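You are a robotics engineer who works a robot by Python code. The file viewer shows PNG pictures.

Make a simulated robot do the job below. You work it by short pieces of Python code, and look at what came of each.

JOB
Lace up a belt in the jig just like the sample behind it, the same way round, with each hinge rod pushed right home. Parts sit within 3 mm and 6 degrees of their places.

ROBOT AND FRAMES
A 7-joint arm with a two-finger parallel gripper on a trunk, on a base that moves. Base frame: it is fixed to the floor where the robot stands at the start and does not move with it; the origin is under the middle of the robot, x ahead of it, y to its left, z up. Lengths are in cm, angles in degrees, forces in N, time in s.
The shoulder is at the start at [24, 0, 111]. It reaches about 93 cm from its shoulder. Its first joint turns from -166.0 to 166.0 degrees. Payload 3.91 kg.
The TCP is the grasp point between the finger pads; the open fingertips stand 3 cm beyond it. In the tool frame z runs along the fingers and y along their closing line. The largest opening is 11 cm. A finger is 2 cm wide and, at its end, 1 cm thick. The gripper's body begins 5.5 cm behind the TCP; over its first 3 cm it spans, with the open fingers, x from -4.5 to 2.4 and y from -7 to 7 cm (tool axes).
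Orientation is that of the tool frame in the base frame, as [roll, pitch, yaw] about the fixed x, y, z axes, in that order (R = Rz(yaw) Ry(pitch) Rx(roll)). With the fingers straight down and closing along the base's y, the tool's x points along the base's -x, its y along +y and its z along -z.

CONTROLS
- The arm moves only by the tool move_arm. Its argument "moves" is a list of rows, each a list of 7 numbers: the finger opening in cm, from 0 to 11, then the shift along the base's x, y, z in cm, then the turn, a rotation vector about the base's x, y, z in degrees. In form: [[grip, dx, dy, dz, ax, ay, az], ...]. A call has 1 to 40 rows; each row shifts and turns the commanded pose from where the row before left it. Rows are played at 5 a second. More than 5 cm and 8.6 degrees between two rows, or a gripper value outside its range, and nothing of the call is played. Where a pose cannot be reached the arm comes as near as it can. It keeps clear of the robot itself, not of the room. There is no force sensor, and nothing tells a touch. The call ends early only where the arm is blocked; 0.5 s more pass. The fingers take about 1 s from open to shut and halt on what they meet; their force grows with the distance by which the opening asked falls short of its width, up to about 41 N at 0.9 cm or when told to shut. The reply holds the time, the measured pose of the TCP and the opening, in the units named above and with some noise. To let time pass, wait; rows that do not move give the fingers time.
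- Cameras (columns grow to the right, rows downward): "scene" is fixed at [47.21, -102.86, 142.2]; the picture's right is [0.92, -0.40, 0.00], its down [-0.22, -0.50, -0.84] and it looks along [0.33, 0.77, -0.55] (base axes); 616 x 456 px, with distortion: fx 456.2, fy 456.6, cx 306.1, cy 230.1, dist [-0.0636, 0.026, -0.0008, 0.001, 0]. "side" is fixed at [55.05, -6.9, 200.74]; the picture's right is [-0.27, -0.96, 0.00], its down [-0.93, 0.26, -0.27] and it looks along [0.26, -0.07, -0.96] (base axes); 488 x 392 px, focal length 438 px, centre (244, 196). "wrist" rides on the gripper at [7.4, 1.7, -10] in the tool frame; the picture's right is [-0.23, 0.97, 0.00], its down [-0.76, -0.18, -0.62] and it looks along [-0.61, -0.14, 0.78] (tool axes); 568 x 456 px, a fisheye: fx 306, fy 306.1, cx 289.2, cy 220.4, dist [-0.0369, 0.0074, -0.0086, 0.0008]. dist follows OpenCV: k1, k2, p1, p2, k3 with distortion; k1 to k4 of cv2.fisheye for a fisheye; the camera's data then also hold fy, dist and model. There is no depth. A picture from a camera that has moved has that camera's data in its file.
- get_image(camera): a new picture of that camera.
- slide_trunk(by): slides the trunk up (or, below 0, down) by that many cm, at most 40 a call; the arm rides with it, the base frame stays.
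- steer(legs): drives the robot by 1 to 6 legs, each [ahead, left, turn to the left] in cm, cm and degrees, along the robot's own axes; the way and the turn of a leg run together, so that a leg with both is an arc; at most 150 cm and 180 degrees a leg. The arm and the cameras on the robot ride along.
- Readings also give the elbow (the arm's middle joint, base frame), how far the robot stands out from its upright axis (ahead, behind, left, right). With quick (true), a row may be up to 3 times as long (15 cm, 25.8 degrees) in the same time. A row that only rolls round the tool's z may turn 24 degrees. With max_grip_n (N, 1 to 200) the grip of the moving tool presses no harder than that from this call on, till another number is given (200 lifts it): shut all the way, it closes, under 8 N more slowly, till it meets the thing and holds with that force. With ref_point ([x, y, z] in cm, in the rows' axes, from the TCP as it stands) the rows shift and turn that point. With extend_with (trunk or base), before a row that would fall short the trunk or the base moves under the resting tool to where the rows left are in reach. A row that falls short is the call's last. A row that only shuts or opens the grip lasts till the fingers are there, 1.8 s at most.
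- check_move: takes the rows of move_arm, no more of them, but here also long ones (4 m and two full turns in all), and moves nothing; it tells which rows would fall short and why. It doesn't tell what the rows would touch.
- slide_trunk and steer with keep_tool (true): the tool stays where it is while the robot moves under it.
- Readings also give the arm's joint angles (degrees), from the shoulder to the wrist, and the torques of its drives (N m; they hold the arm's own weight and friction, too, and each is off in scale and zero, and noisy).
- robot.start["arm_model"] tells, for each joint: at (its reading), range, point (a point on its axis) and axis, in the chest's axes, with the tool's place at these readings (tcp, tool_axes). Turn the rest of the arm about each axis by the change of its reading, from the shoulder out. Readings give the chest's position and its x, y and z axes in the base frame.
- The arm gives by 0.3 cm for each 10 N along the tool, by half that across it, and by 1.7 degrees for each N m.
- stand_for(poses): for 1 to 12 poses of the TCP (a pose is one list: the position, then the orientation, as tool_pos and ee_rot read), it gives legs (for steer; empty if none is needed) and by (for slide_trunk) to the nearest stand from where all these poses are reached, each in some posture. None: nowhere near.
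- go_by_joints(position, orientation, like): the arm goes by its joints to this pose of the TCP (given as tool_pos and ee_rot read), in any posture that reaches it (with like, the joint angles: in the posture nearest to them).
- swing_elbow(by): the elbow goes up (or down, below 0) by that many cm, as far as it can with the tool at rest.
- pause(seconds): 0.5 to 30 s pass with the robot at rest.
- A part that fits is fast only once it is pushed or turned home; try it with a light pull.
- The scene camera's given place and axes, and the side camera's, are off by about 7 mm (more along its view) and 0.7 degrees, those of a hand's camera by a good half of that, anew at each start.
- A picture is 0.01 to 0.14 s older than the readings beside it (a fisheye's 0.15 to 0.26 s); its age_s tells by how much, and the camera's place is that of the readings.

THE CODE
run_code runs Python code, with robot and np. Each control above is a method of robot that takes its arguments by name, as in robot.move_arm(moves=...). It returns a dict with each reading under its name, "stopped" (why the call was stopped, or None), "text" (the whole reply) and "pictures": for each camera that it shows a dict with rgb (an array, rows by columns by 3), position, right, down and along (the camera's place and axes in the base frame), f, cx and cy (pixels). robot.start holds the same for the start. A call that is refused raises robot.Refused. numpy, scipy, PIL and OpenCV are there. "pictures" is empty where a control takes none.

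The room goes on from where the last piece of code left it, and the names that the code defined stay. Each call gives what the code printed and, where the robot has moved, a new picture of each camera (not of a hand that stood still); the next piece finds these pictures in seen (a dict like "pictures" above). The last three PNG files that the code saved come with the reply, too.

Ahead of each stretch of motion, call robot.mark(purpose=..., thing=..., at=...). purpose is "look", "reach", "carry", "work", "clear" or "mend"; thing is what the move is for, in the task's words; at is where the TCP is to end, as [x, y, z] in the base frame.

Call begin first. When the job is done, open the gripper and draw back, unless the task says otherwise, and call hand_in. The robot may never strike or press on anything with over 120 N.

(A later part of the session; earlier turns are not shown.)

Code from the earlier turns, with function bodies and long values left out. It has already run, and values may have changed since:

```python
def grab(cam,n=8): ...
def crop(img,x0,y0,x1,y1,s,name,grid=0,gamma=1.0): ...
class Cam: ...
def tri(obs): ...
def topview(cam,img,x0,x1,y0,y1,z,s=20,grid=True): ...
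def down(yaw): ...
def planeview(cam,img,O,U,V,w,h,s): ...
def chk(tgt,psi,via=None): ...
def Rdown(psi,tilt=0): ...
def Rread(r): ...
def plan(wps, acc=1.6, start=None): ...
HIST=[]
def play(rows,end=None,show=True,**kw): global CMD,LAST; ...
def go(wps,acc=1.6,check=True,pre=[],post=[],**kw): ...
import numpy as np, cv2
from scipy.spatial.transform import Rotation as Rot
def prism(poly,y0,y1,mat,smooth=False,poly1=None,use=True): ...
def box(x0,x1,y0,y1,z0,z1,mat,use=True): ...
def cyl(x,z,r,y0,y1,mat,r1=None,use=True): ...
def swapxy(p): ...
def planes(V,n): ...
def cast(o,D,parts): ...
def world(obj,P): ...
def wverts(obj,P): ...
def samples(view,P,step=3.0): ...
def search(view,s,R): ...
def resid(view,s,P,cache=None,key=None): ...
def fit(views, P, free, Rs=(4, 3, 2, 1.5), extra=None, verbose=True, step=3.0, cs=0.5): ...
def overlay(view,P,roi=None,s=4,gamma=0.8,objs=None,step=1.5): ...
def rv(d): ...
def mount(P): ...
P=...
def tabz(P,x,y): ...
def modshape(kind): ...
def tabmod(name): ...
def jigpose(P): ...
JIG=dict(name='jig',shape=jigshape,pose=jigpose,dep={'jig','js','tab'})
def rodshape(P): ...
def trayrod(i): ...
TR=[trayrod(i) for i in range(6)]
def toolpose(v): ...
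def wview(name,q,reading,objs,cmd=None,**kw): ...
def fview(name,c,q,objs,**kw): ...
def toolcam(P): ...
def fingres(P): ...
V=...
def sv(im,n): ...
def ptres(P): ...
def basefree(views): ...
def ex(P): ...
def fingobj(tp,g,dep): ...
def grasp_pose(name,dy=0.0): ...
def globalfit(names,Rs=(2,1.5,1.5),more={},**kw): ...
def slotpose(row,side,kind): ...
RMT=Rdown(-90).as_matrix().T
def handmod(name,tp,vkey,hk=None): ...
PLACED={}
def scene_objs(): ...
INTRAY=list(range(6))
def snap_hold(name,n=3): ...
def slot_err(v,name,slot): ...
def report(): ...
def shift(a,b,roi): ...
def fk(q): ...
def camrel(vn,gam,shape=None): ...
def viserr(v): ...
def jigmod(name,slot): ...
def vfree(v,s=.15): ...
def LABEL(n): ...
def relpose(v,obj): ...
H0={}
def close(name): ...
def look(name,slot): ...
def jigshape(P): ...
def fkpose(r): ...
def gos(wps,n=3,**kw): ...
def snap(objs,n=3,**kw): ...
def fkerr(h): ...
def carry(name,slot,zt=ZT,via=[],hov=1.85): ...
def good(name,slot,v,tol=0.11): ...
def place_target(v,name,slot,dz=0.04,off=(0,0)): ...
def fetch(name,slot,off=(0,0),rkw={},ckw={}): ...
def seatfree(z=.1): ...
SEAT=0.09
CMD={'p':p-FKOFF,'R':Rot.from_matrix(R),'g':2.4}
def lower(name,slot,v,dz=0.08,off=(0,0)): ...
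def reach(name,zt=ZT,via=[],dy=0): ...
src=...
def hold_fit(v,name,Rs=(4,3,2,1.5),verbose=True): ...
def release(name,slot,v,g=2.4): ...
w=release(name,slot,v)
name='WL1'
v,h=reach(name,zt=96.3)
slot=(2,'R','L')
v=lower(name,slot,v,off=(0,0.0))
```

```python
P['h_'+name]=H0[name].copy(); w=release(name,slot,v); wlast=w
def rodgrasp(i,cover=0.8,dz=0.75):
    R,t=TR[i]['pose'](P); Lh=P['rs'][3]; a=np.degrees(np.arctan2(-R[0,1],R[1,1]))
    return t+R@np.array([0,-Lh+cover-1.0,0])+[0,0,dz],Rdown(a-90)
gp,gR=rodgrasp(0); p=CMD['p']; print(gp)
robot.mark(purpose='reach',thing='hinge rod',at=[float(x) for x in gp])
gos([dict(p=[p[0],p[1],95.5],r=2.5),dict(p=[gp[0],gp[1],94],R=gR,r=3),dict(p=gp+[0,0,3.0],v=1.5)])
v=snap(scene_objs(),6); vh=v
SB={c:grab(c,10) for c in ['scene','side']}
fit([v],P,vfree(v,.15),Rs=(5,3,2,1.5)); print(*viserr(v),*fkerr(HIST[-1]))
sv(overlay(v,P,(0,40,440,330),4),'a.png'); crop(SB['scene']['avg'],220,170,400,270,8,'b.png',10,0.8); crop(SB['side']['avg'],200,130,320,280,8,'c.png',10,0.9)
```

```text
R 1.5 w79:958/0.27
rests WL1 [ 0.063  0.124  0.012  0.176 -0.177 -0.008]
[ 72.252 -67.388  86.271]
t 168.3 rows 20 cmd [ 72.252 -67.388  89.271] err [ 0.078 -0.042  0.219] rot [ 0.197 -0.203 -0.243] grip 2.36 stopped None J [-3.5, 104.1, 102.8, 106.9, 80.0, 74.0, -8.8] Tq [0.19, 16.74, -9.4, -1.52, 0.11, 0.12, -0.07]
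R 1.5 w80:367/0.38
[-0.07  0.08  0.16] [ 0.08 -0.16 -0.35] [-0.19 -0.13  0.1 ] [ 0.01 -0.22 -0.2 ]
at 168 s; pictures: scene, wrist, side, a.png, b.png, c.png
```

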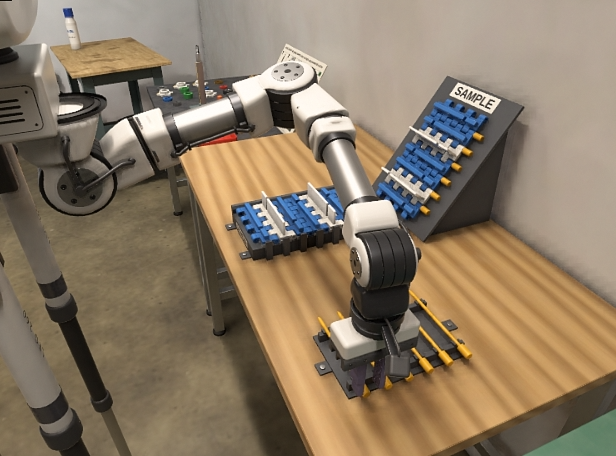

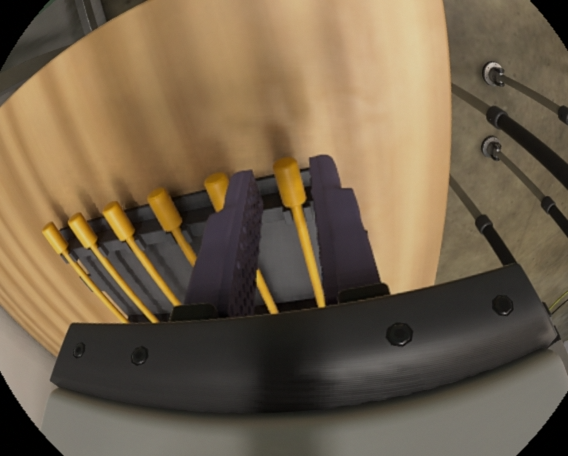

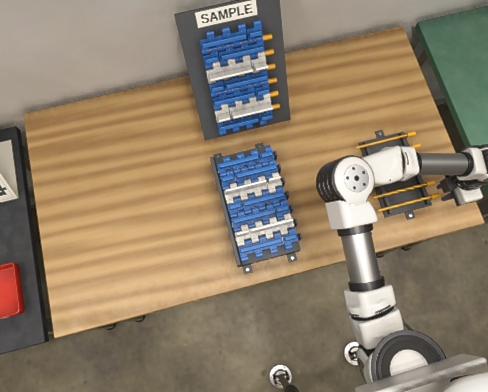

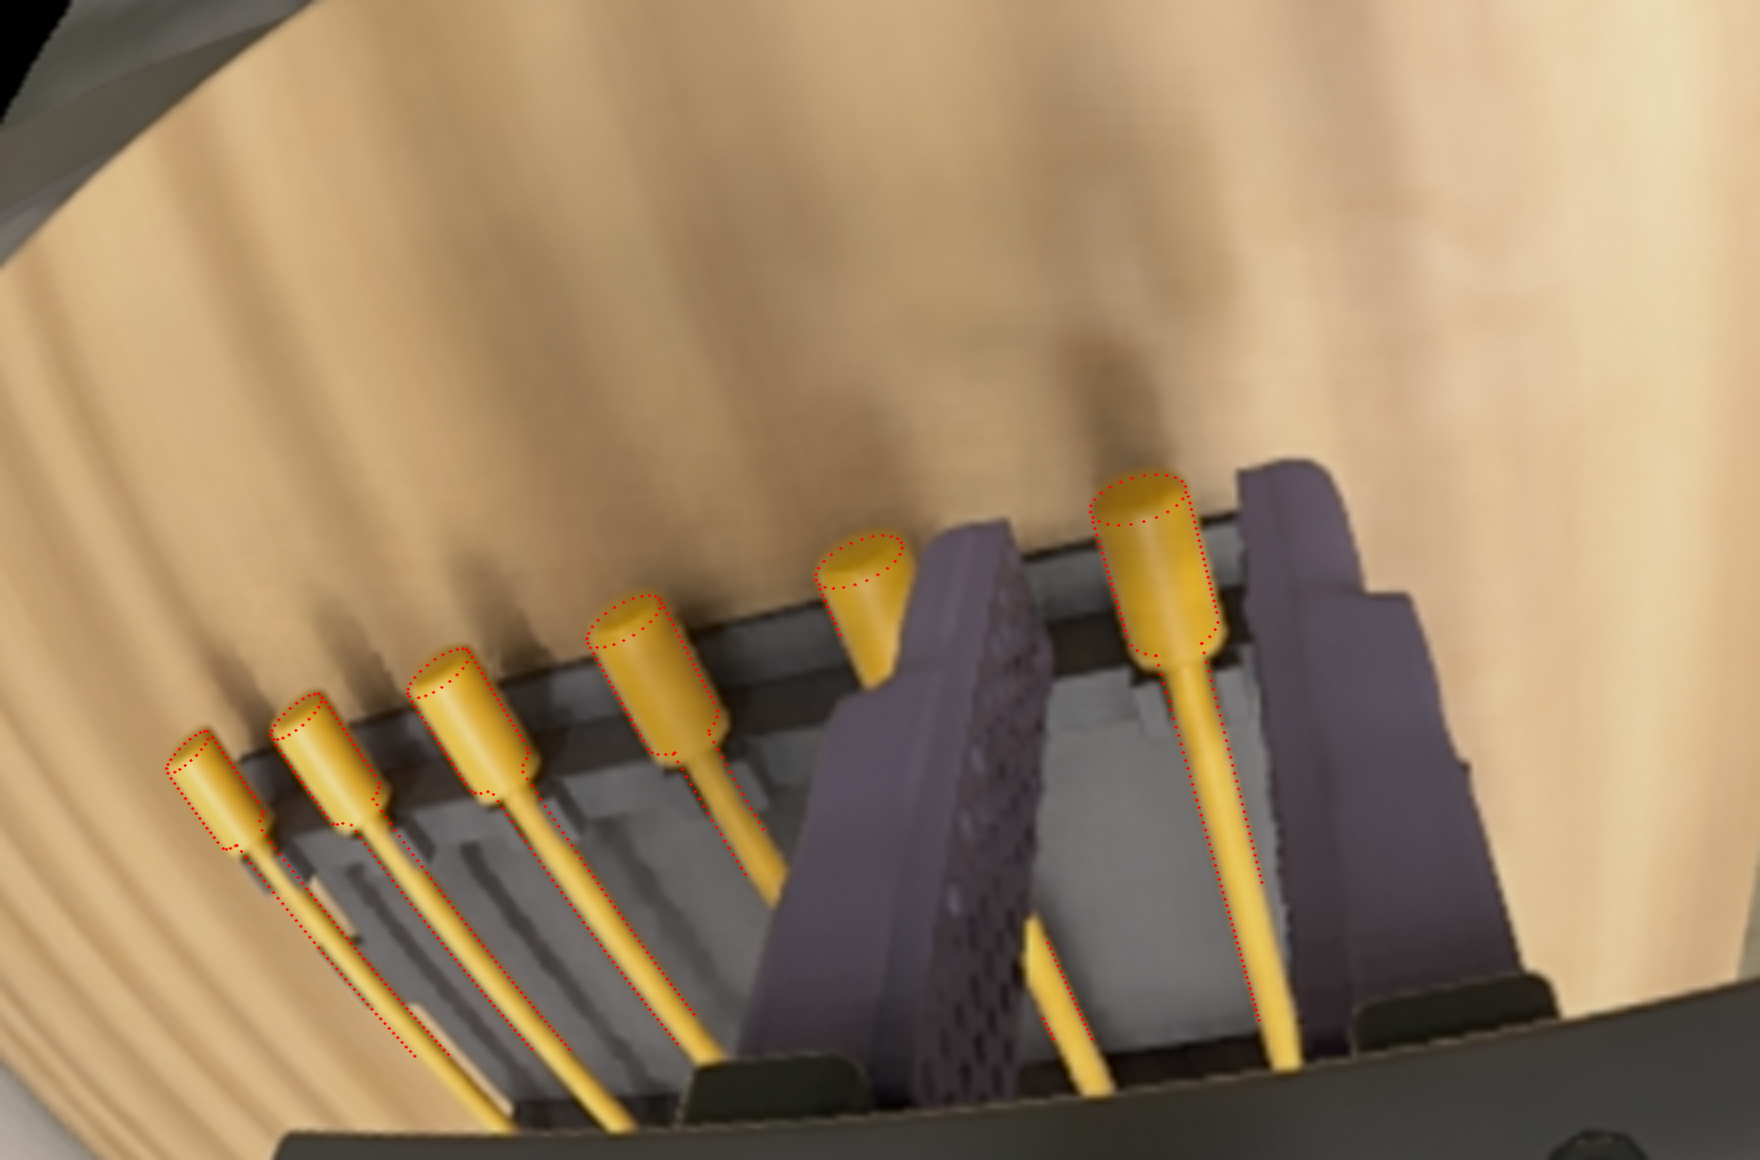

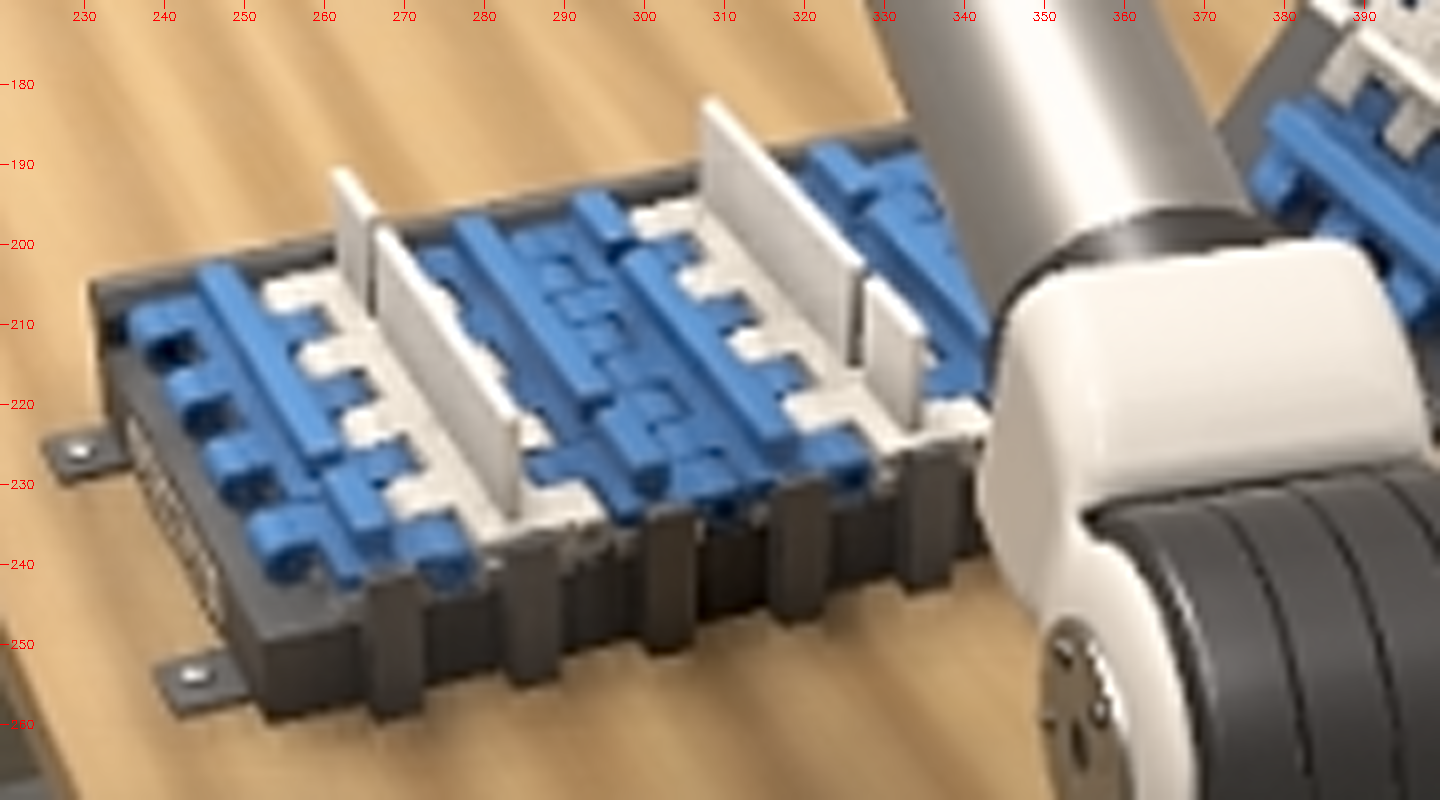

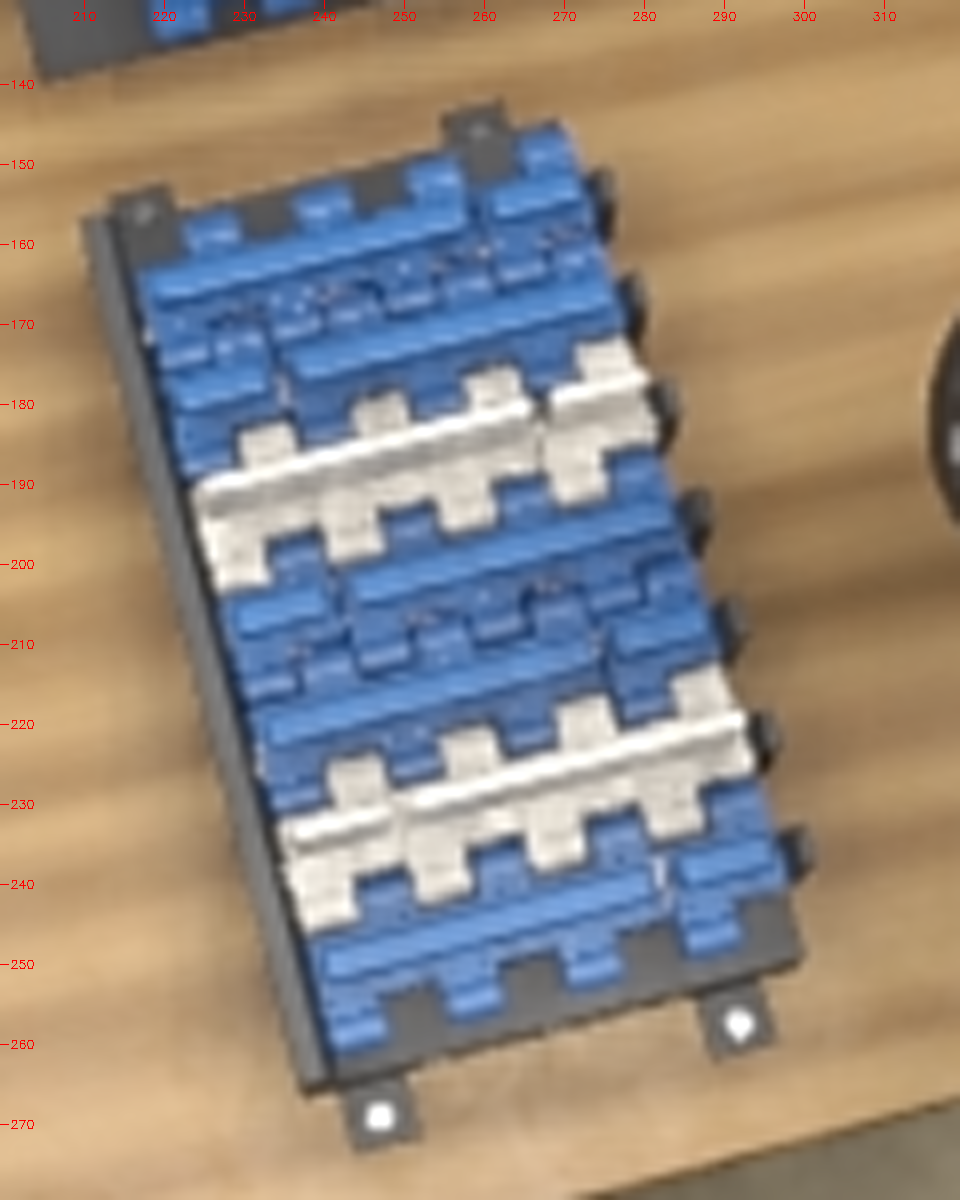

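```python
src=src.replace("if view['name'][0]=='w': sc=","if False: sc="); open('eng.py','w').write(src); exec(src)
vs=[V[n] for n in ['w0','w1','w59','w60','w80','sc0','si0']]
P['rs']=np.array([0.29,0.6,15.6,2.2,0.65,0.09])
fr={'tray':(None,[1,1,1,2,.1,.2,.1]),'rs':(None,[.05,.05,.3,.3,.2,.03])}
for n in ['w59','w60','w80']: fr.update(vfree(V[n],.1))
for i in range(6): P['tr%d'%i][:]=0
sd=fit(vs,P,fr,Rs=(3,2,1.5,1.5),step=2)
print(P['tray'],sd['tray'],P['rs'],sd['rs'],*viserr(vh))
sv(overlay(vh,P,(130,140,350,310),7),'a.png'); sv(overlay(V['w60'],P,(440,120,568,270),7),'b.png'); sv(overlay(V['sc0'],P,(305,280,485,405),8),'c.png')
```

```text
R 1.5 w0:1353/0.26 w1:2302/0.26 w59:1698/0.20 w60:966/0.29 w80:517/0.15 sc0:1234/0.16 si0:1172/0.31
R 1.5 w0:1352/0.26 w1:2303/0.26 w59:1702/0.20 w60:942/0.26 w80:511/0.16 sc0:1237/0.16 si0:1175/0.30
[ 81.783 -65.229  85.452  -0.737   3.793  -0.146   0.07 ] [0.014 0.042 0.023 0.058 0.004 0.082 0.068] [ 0.286  0.623 15.536  2.148  0.68   0.097] [0.003 0.008 0.092 0.046 0.11  0.027] [-0.04 -0.11  0.15] [ 0.06 -0.17 -0.23]
at 168 s; pictures: a.png, b.png, c.png
```

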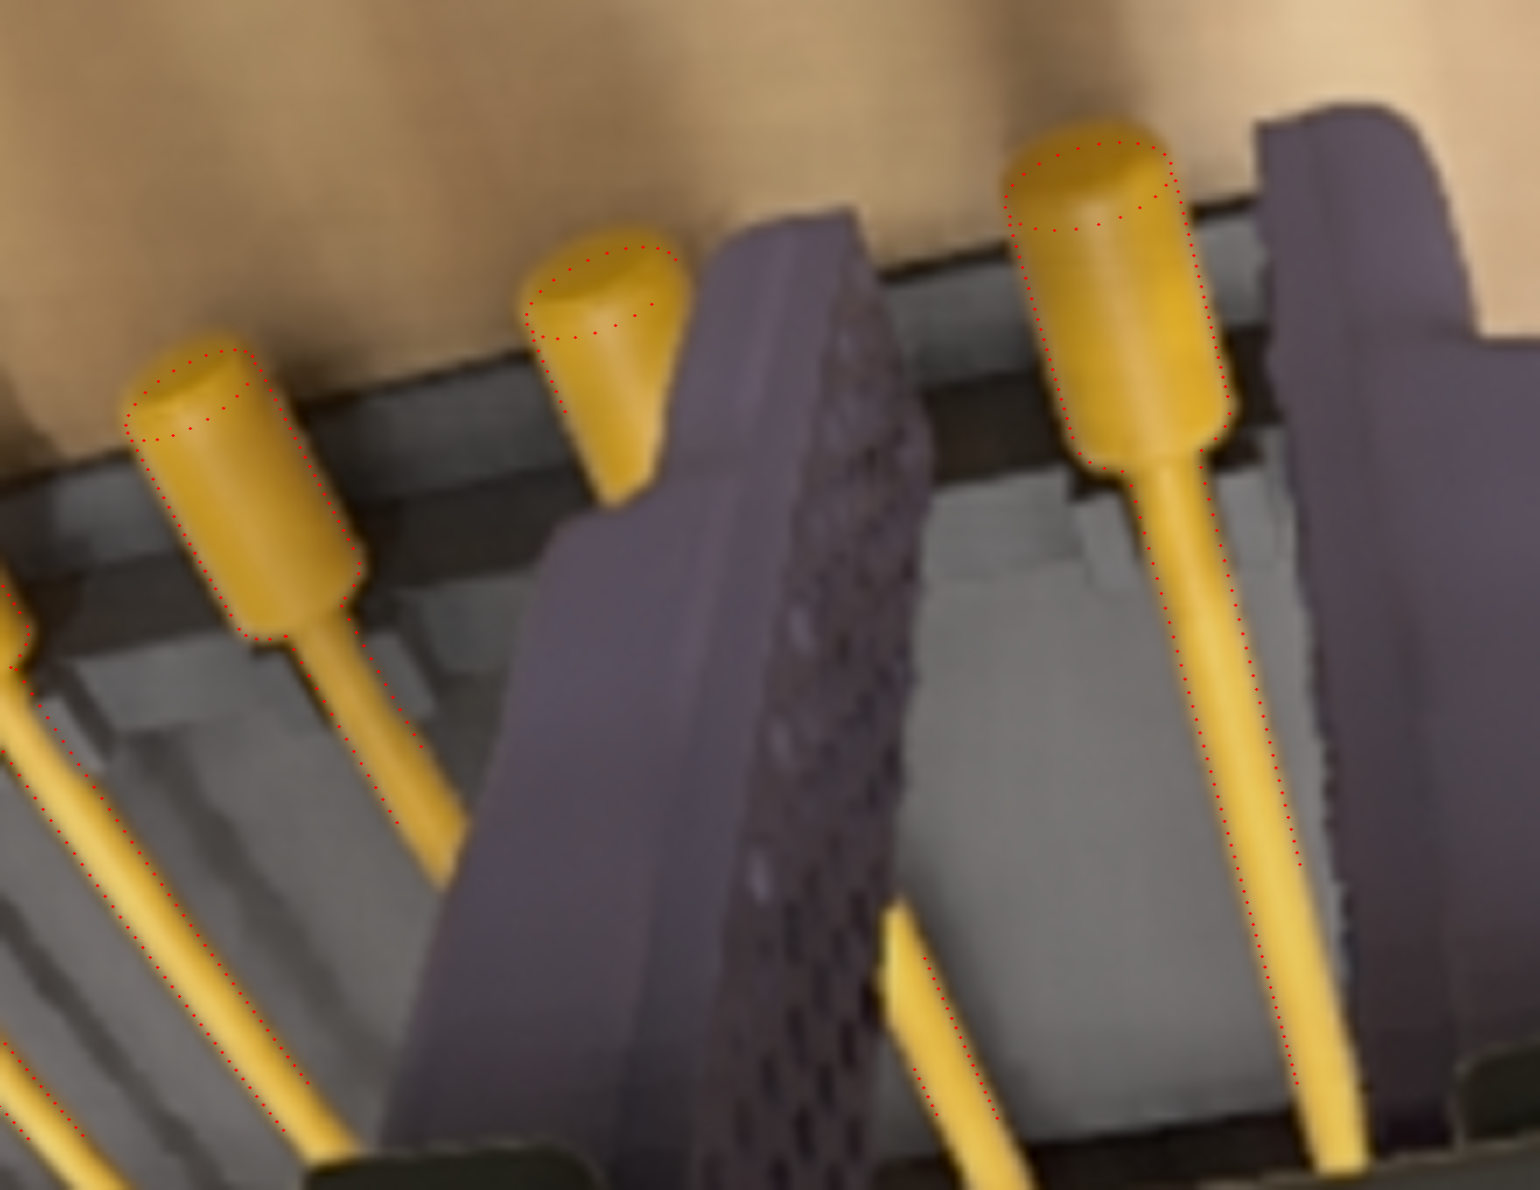

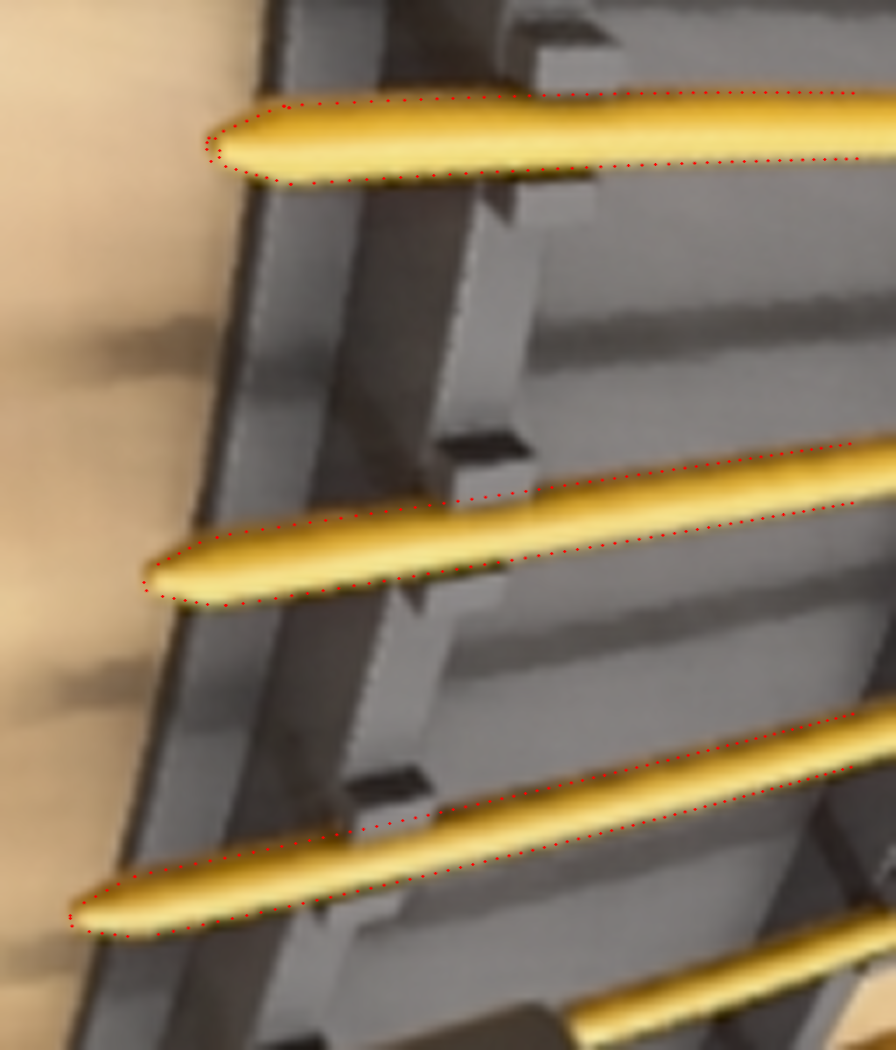

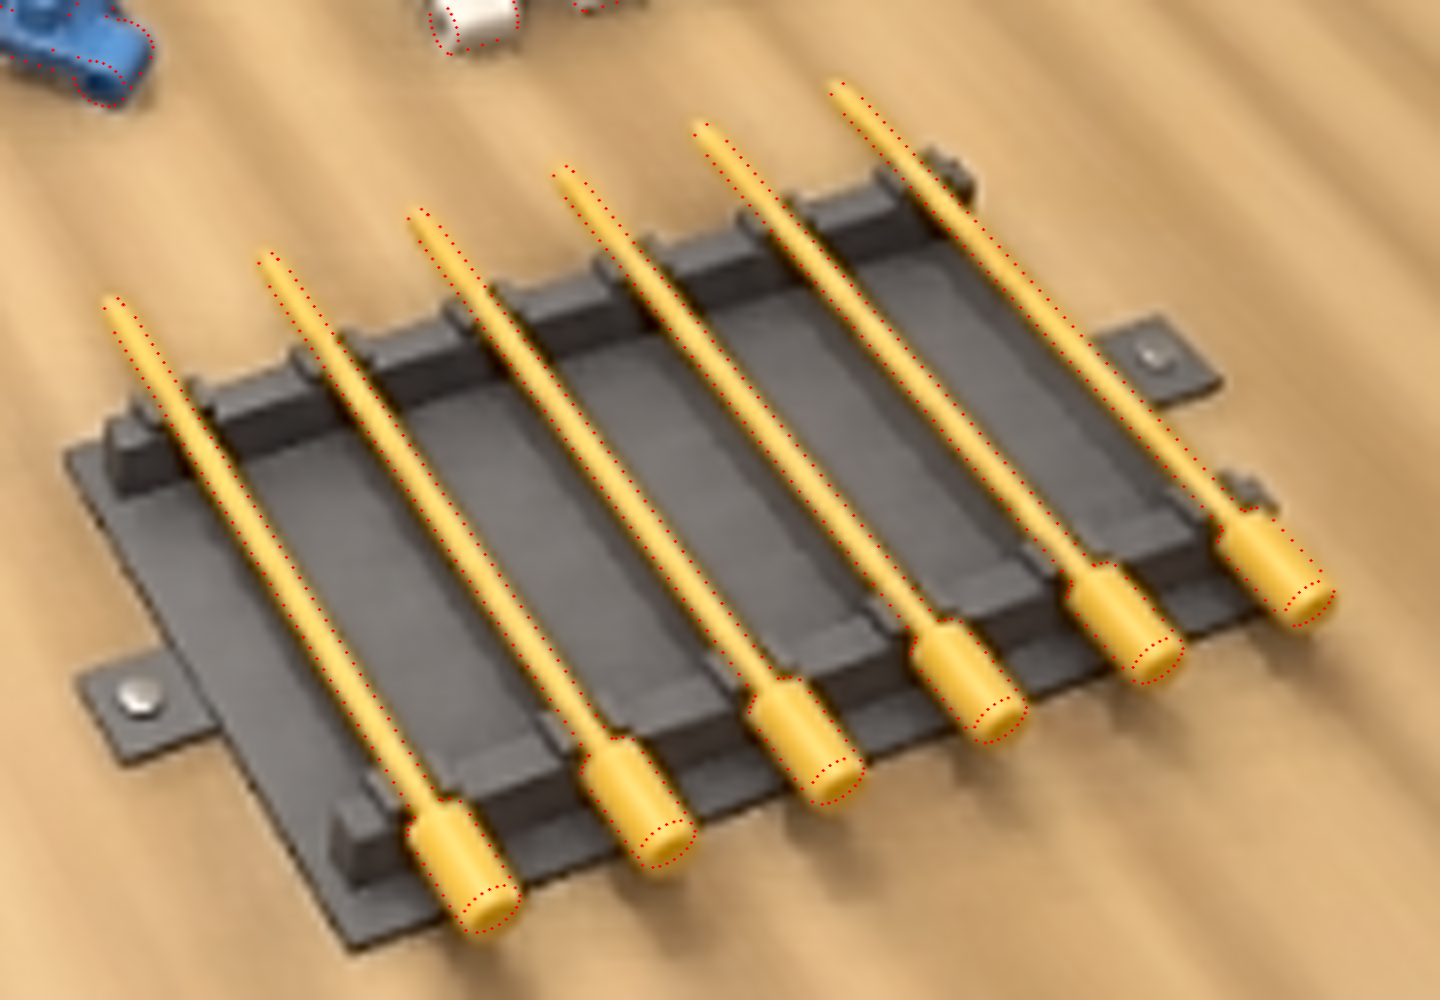

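```python
P['rs'][3]=2.37; P['rs'][1]=0.61; P['tray'][5]=0; P['tray'][6]=0
fr={'tray':(None,[1,1,1,2,.1,0,0])}
for n in ['w59','w60','w80']: fr.update(vfree(V[n],.1))
fit(vs,P,fr,Rs=(1.5,1.5),step=2); print(P['tray'],*viserr(vh))
BACK=2.58; RDZ=0.75
def rodgrasp(i):
    R,t=TR[i]['pose'](P); a=np.degrees(np.arctan2(-R[0,1],R[1,1]))
    return t+R@np.array([0,-BACK,0])+[0,0,RDZ],Rdown(a-90)
gp,gR=rodgrasp(0); e,er=viserr(vh)
gos([dict(p=gp-e*[0.8,0.8,0.8]+[0,0,2.0],R=gR,r=0.5),dict(p=gp-e*[0.8,0.8,0.8],v=1.0)],n=2)
v=snap(scene_objs(),4); fit([v],P,vfree(v,.1),Rs=(3,2,1.5)); print(relpose(v,TR[0]),*viserr(v),*fkerr(HIST[-1]))
sv(overlay(v,P,(100,120,400,320),5),'a.png'); vpre=v
```

```text
R 1.5 w0:1351/0.26 w1:2300/0.26 w59:1696/0.21 w60:946/0.27 w80:544/0.18 sc0:1227/0.16 si0:1182/0.32
R 1.5 w0:1350/0.26 w1:2300/0.26 w59:1698/0.21 w60:941/0.26 w80:540/0.18 sc0:1229/0.16 si0:1188/0.32
[ 81.791 -65.188  85.421  -0.749   3.793   0.      0.   ] [-0.04 -0.11  0.12] [ 0.1  -0.2  -0.27]
t 169.6 rows 6 cmd [ 72.308 -67.556  86.075] err [ 0.032 -0.044 -0.035] rot [ 0.198 -0.103 -0.252] grip 2.36 stopped None J [-2.5, 101.6, 105.9, 106.3, 83.1, 71.8, -9.4] Tq [-0.05, 17.44, -9.24, -0.66, 0.15, 0.06, -0.08]
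R 1.5 w81:250/0.27
[-0.013  2.522 -0.735 -0.105  0.171  0.266] [-0.03 -0.03  0.08] [ 0.1  -0.17 -0.27] [-0.21 -0.    0.04] [ 0.06 -0.22 -0.28]
at 170 s; pictures: scene, wrist, side, a.png
```

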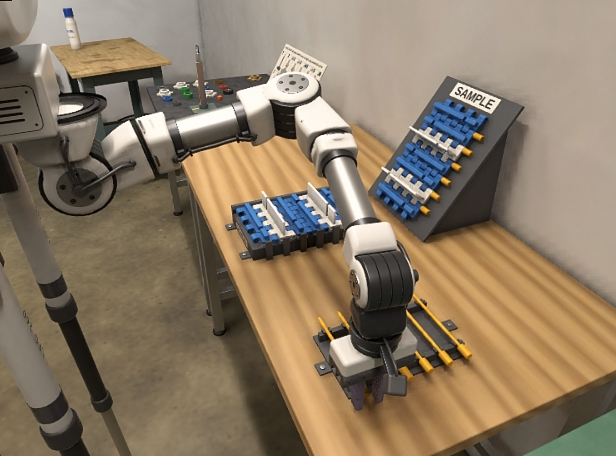

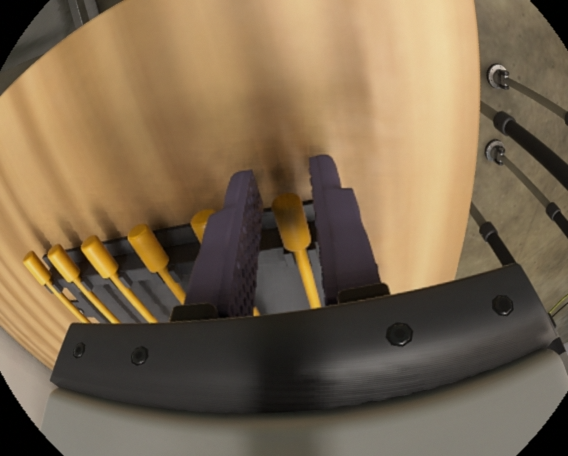

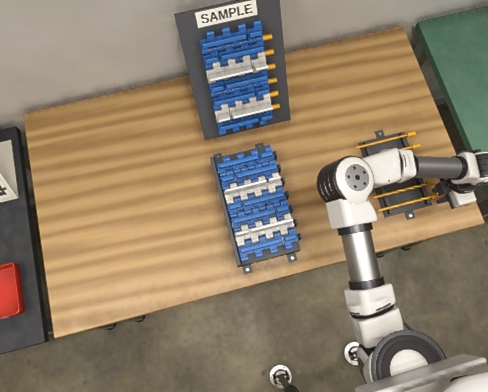

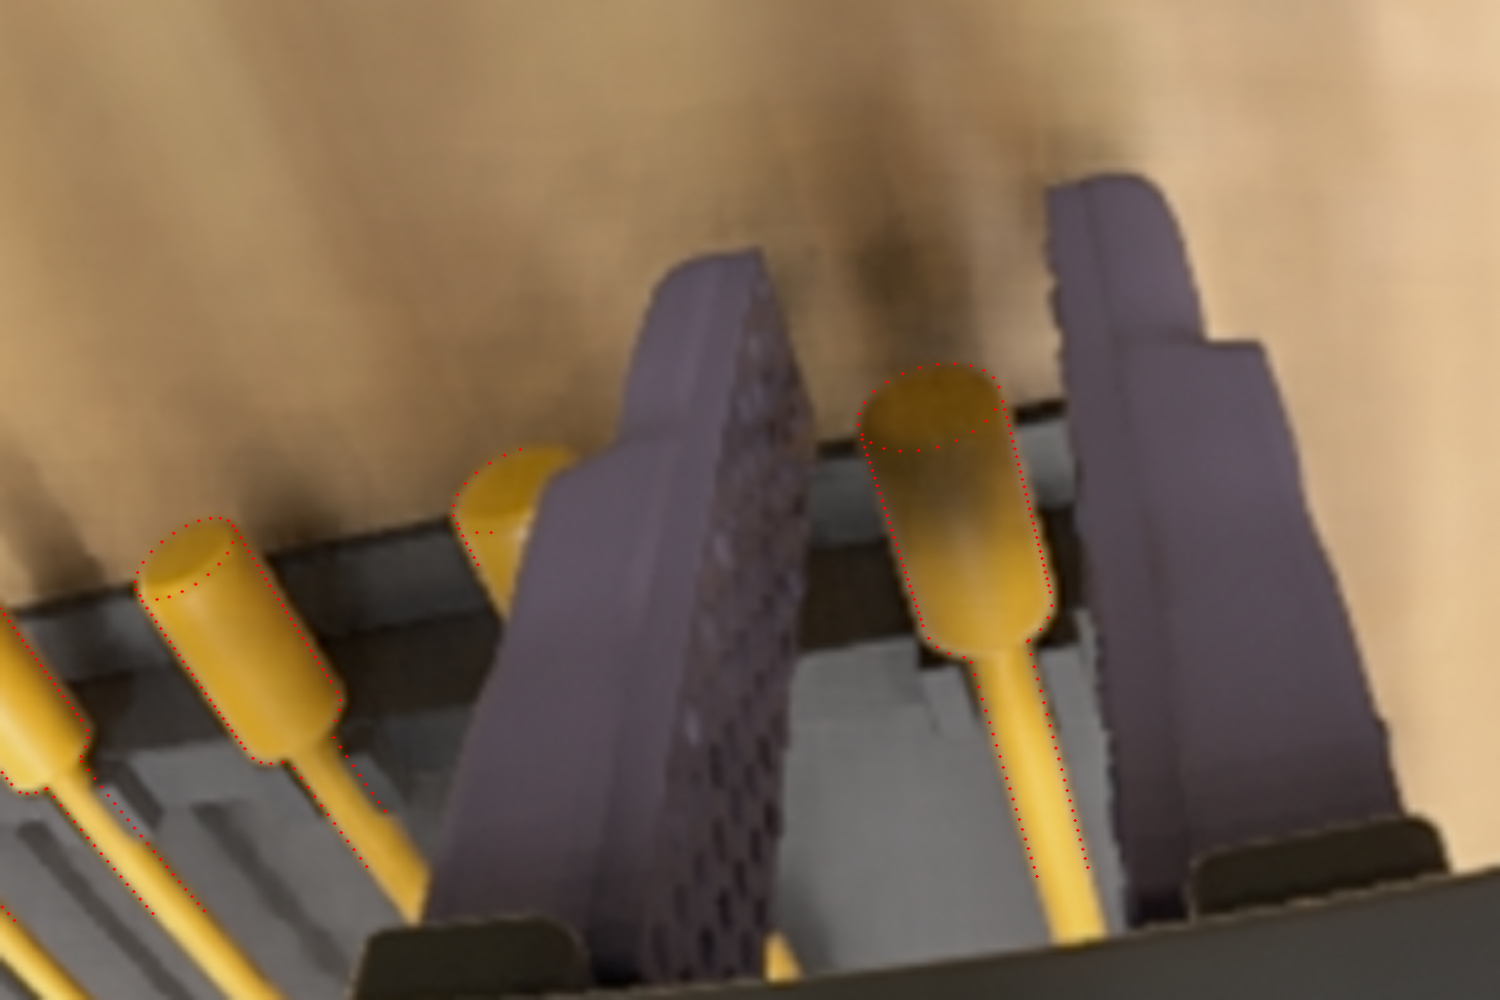

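```python
def hinge(i):
    R,t=jigpose(P); return R,t+R@np.array([(i-2.5)*4.0,0,P['ms'][0]+SEAT])
def handrod(tp,vkey,hk):
    def pose(P):
        R,t=tp(P); h=P[hk]; return R@RMT@rv(h[3:]),t+R@RMT@h[:3]
    return dict(name='rod',shape=rodshape,pose=pose,dep={'rs',hk,vkey})
def rod_tcp(i,tipY,h,dx=0,dz=0):
    # TCP pose that puts the rod on hinge i's axis with its tip at jig Y=tipY
    R,t=hinge(i); Rr=R@rv(h[3:]*[1,0,1]).T; sh=t+R@np.array([dx,tipY-P['rs'][2],dz])
    return sh-Rr@h[:3],Rot.from_matrix(Rr@RMT.T)
i=0; hk='hr0'; P[hk]=relpose(vpre,TR[0]); P[hk][[0,4,5]]=[0.013,0,0]
play([[0,0,0,0,0,0,0]]); INTRAY.remove(0)
vg=snap(scene_objs(),4); vg['objs'].insert(0,handrod(vg['tp'],'v_'+vg['name'],hk)); SG=grab('scene',6)
tp_,tR=rod_tcp(0,-11.0,P[hk]); p=CMD['p']; home,_=rod_tcp(0,7.8,P[hk]); print(tp_)
robot.mark(purpose='carry',thing='hinge rod',at=[float(x) for x in home])
Rj=hinge(0)[0]
gos([dict(p=[p[0],p[1],tp_[2]+1.5],r=1.5,v=1.5),dict(p=tp_+Rj@[0,-3.2,1.5],R=tR,r=1.2,v=3.5),dict(p=tp_+Rj@[0,-1.2,0],r=0.8,v=1.5),dict(p=tp_,v=1.0)])
v=snap(scene_objs(),4); v['objs'].insert(0,handrod(v['tp'],'v_'+v['name'],hk)); SR={c:grab(c,10) for c in ['scene','side']}
print(*fkerr(HIST[-1]))
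sv(np.hstack([overlay(vg,P,(220,170,340,320),5),overlay(v,P,(220,170,340,320),5)]),'a.png')
def fixedviews(S,v,extra=[]):
    objs=[v['objs'][0]]+[JIG]+list(PLACED.values())+[v['objs'][-1]]
    return [fview('s_'+c,c,S[c],objs) for c in ['scene','side']]
fs,fd=fixedviews(SR,v)
sv(overlay(fs,P,(250,220,350,330),9),'b.png'); sv(overlay(fd,P,(280,190,390,260),9),'c.png')
```

```text
t 170.4 rows 1 cmd [ 72.308 -67.556  86.075] err [ 0.042 -0.044 -0.035] rot [ 0.198 -0.103 -0.252] grip 1.05 stopped None J [-2.5, 101.6, 105.9, 106.3, 83.1, 71.8, -9.5] Tq [0.47, 16.75, -8.97, -0.72, 0.2, 0.03, -0.08]
[ 73.026 -47.128  87.306]
t 173.3 rows 14 cmd [ 73.026 -47.128  87.306] err [ 0.074 -0.102  0.144] rot [ 0.096 -0.126 -0.254] grip 1.04 stopped None J [-36.2, 107.2, 104.4, 129.4, 85.4, 68.3, 1.5] Tq [0.07, 14.3, -7.72, -0.38, 0.13, 0.12, -0.03]
[-0.18 -0.05  0.13] [-0.01 -0.2  -0.24]
at 173 s; pictures: scene, wrist, side, a.png, b.png, c.png
```

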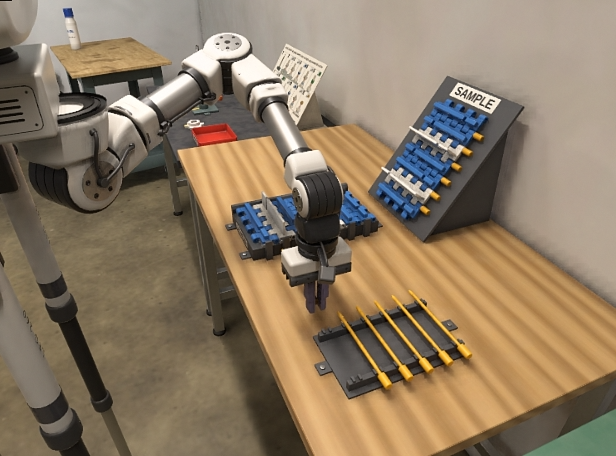

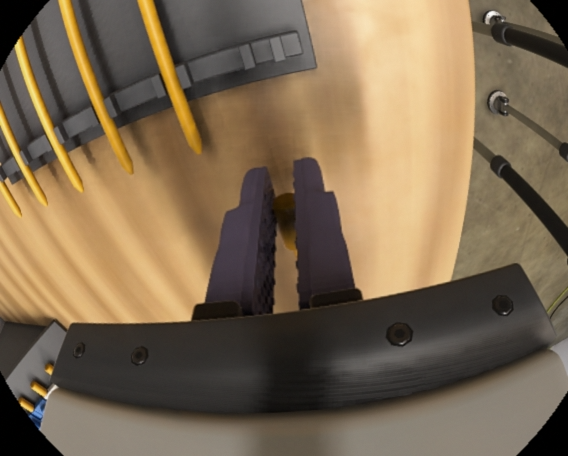

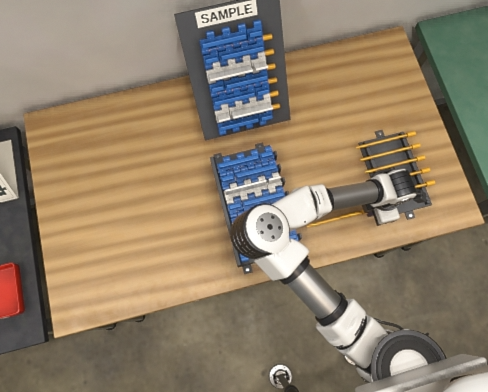

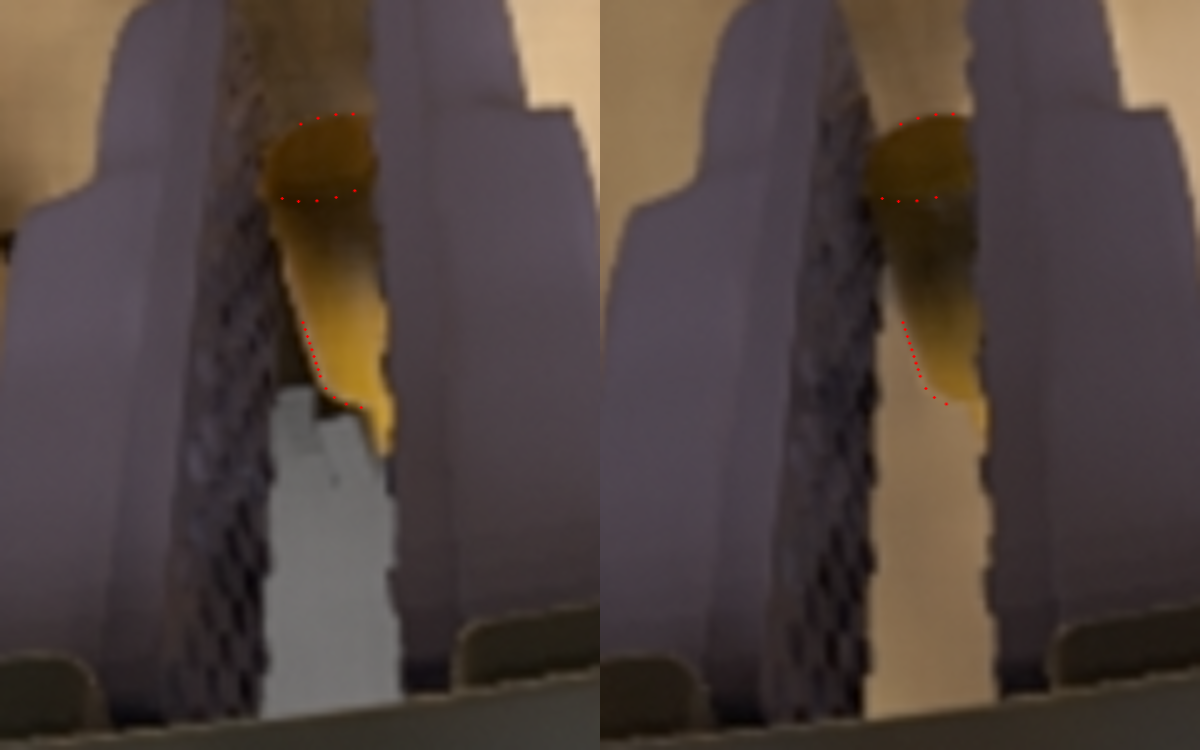

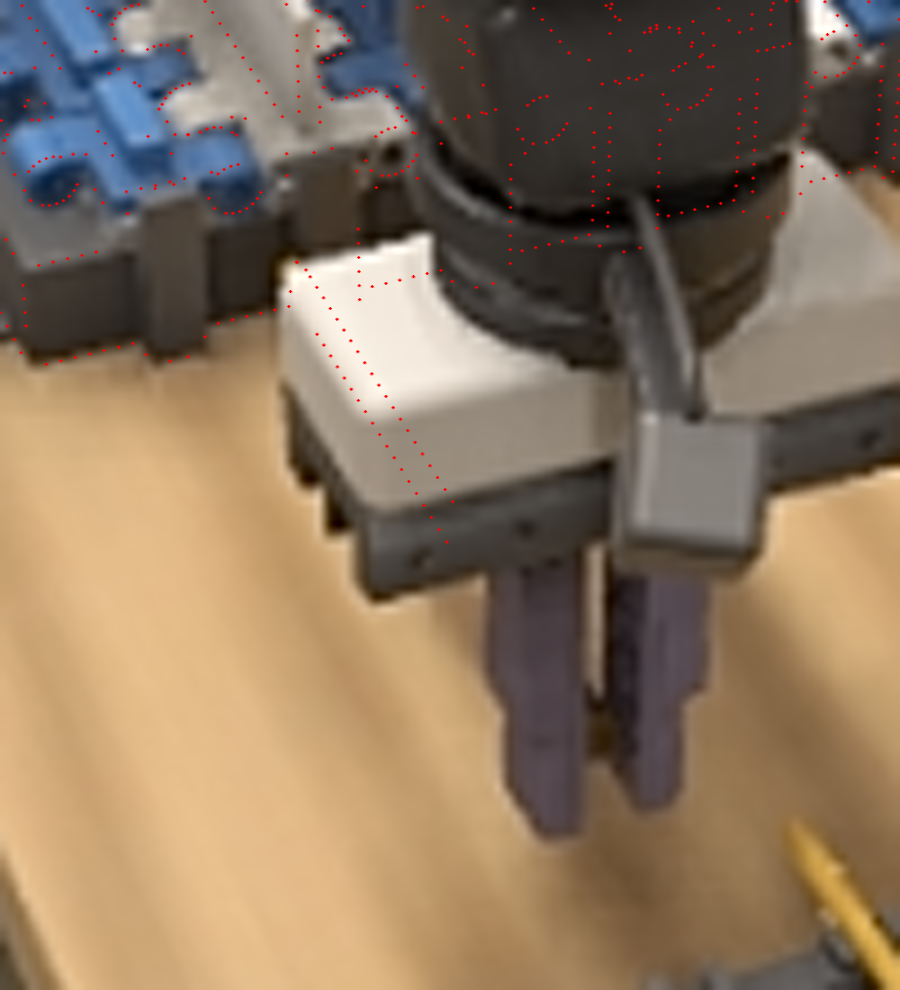

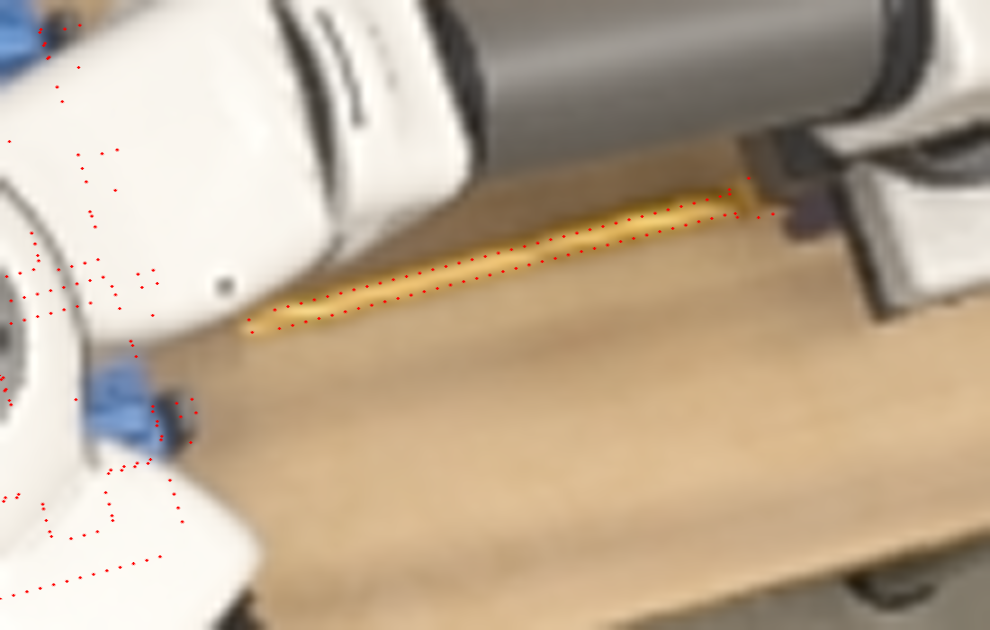

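```python
vcar=v
def prof(img,a,b,n=81,w=1.0):
    a=np.array(a,float);b=np.array(b,float); t=np.linspace(0,1,n)[:,None]; d=(b-a)/np.linalg.norm(b-a); nr=np.array([-d[1],d[0]])
    return np.mean([cv2.remap(img,(a+(b-a)*t+k*nr)[None,:,0].astype(np.float32),(a+(b-a)*t+k*nr)[None,:,1].astype(np.float32),cv2.INTER_CUBIC)[0] for k in (-w,0,w)],0)
for nm,vv in [('pre',vpre),('grasp',vg),('now',vcar)]:
    for a,b in [((287,243),(289,255)),((285,188),(286,200))]:
        p=prof(vv['img'],a,b,13); y=(p[:,0]+p[:,1])/2-p[:,2]
        print(nm,a,y.round(0),p[:,2].round(0))
sv(np.hstack([crop(vv['img'],265,185,310,270,11,None,10,0.6) for vv in (vpre,vg,vcar)]),'a.png')
crop(SR['scene']['avg'],265,228,305,268,24,'b.png',5,0.8)
```

```text
pre (287, 243) [93. 93. 93. 91. 86. 77. 63. 44. 25. 12.  5.  2.  1.] [30. 30. 31. 34. 40. 47. 52. 30. 11. 13. 46. 78. 88.]
pre (285, 188) [26. 26. 26. 28. 34. 42. 50. 54. 56. 57. 58. 60. 60.] [29. 30. 31. 29. 23. 17. 10.  7.  4.  4.  5.  6.  6.]
grasp (287, 243) [98. 98. 98. 96. 92. 82. 67. 47. 27. 13.  6.  3.  2.] [21. 21. 24. 26. 32. 39. 45. 24.  6. 20. 60. 80. 83.]
grasp (285, 188) [24. 24. 24. 26. 30. 35. 38. 40. 39. 39. 38. 37. 37.] [28. 28. 29. 28. 22. 12.  5.  2.  3.  3.  2.  2.  1.]
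now (287, 243) [65. 67. 70. 70. 68. 64. 58. 52. 48. 46. 46. 46. 45.] [20. 21. 23. 24. 29. 39. 51. 59. 63. 65. 64. 64. 64.]
now (285, 188) [37. 36. 37. 36. 36. 35. 35. 35. 35. 35. 35. 35. 34.] [43. 42. 43. 44. 37. 14.  4.  3.  3.  3.  2.  2.  3.]
at 173 s; pictures: a.png, b.png
```

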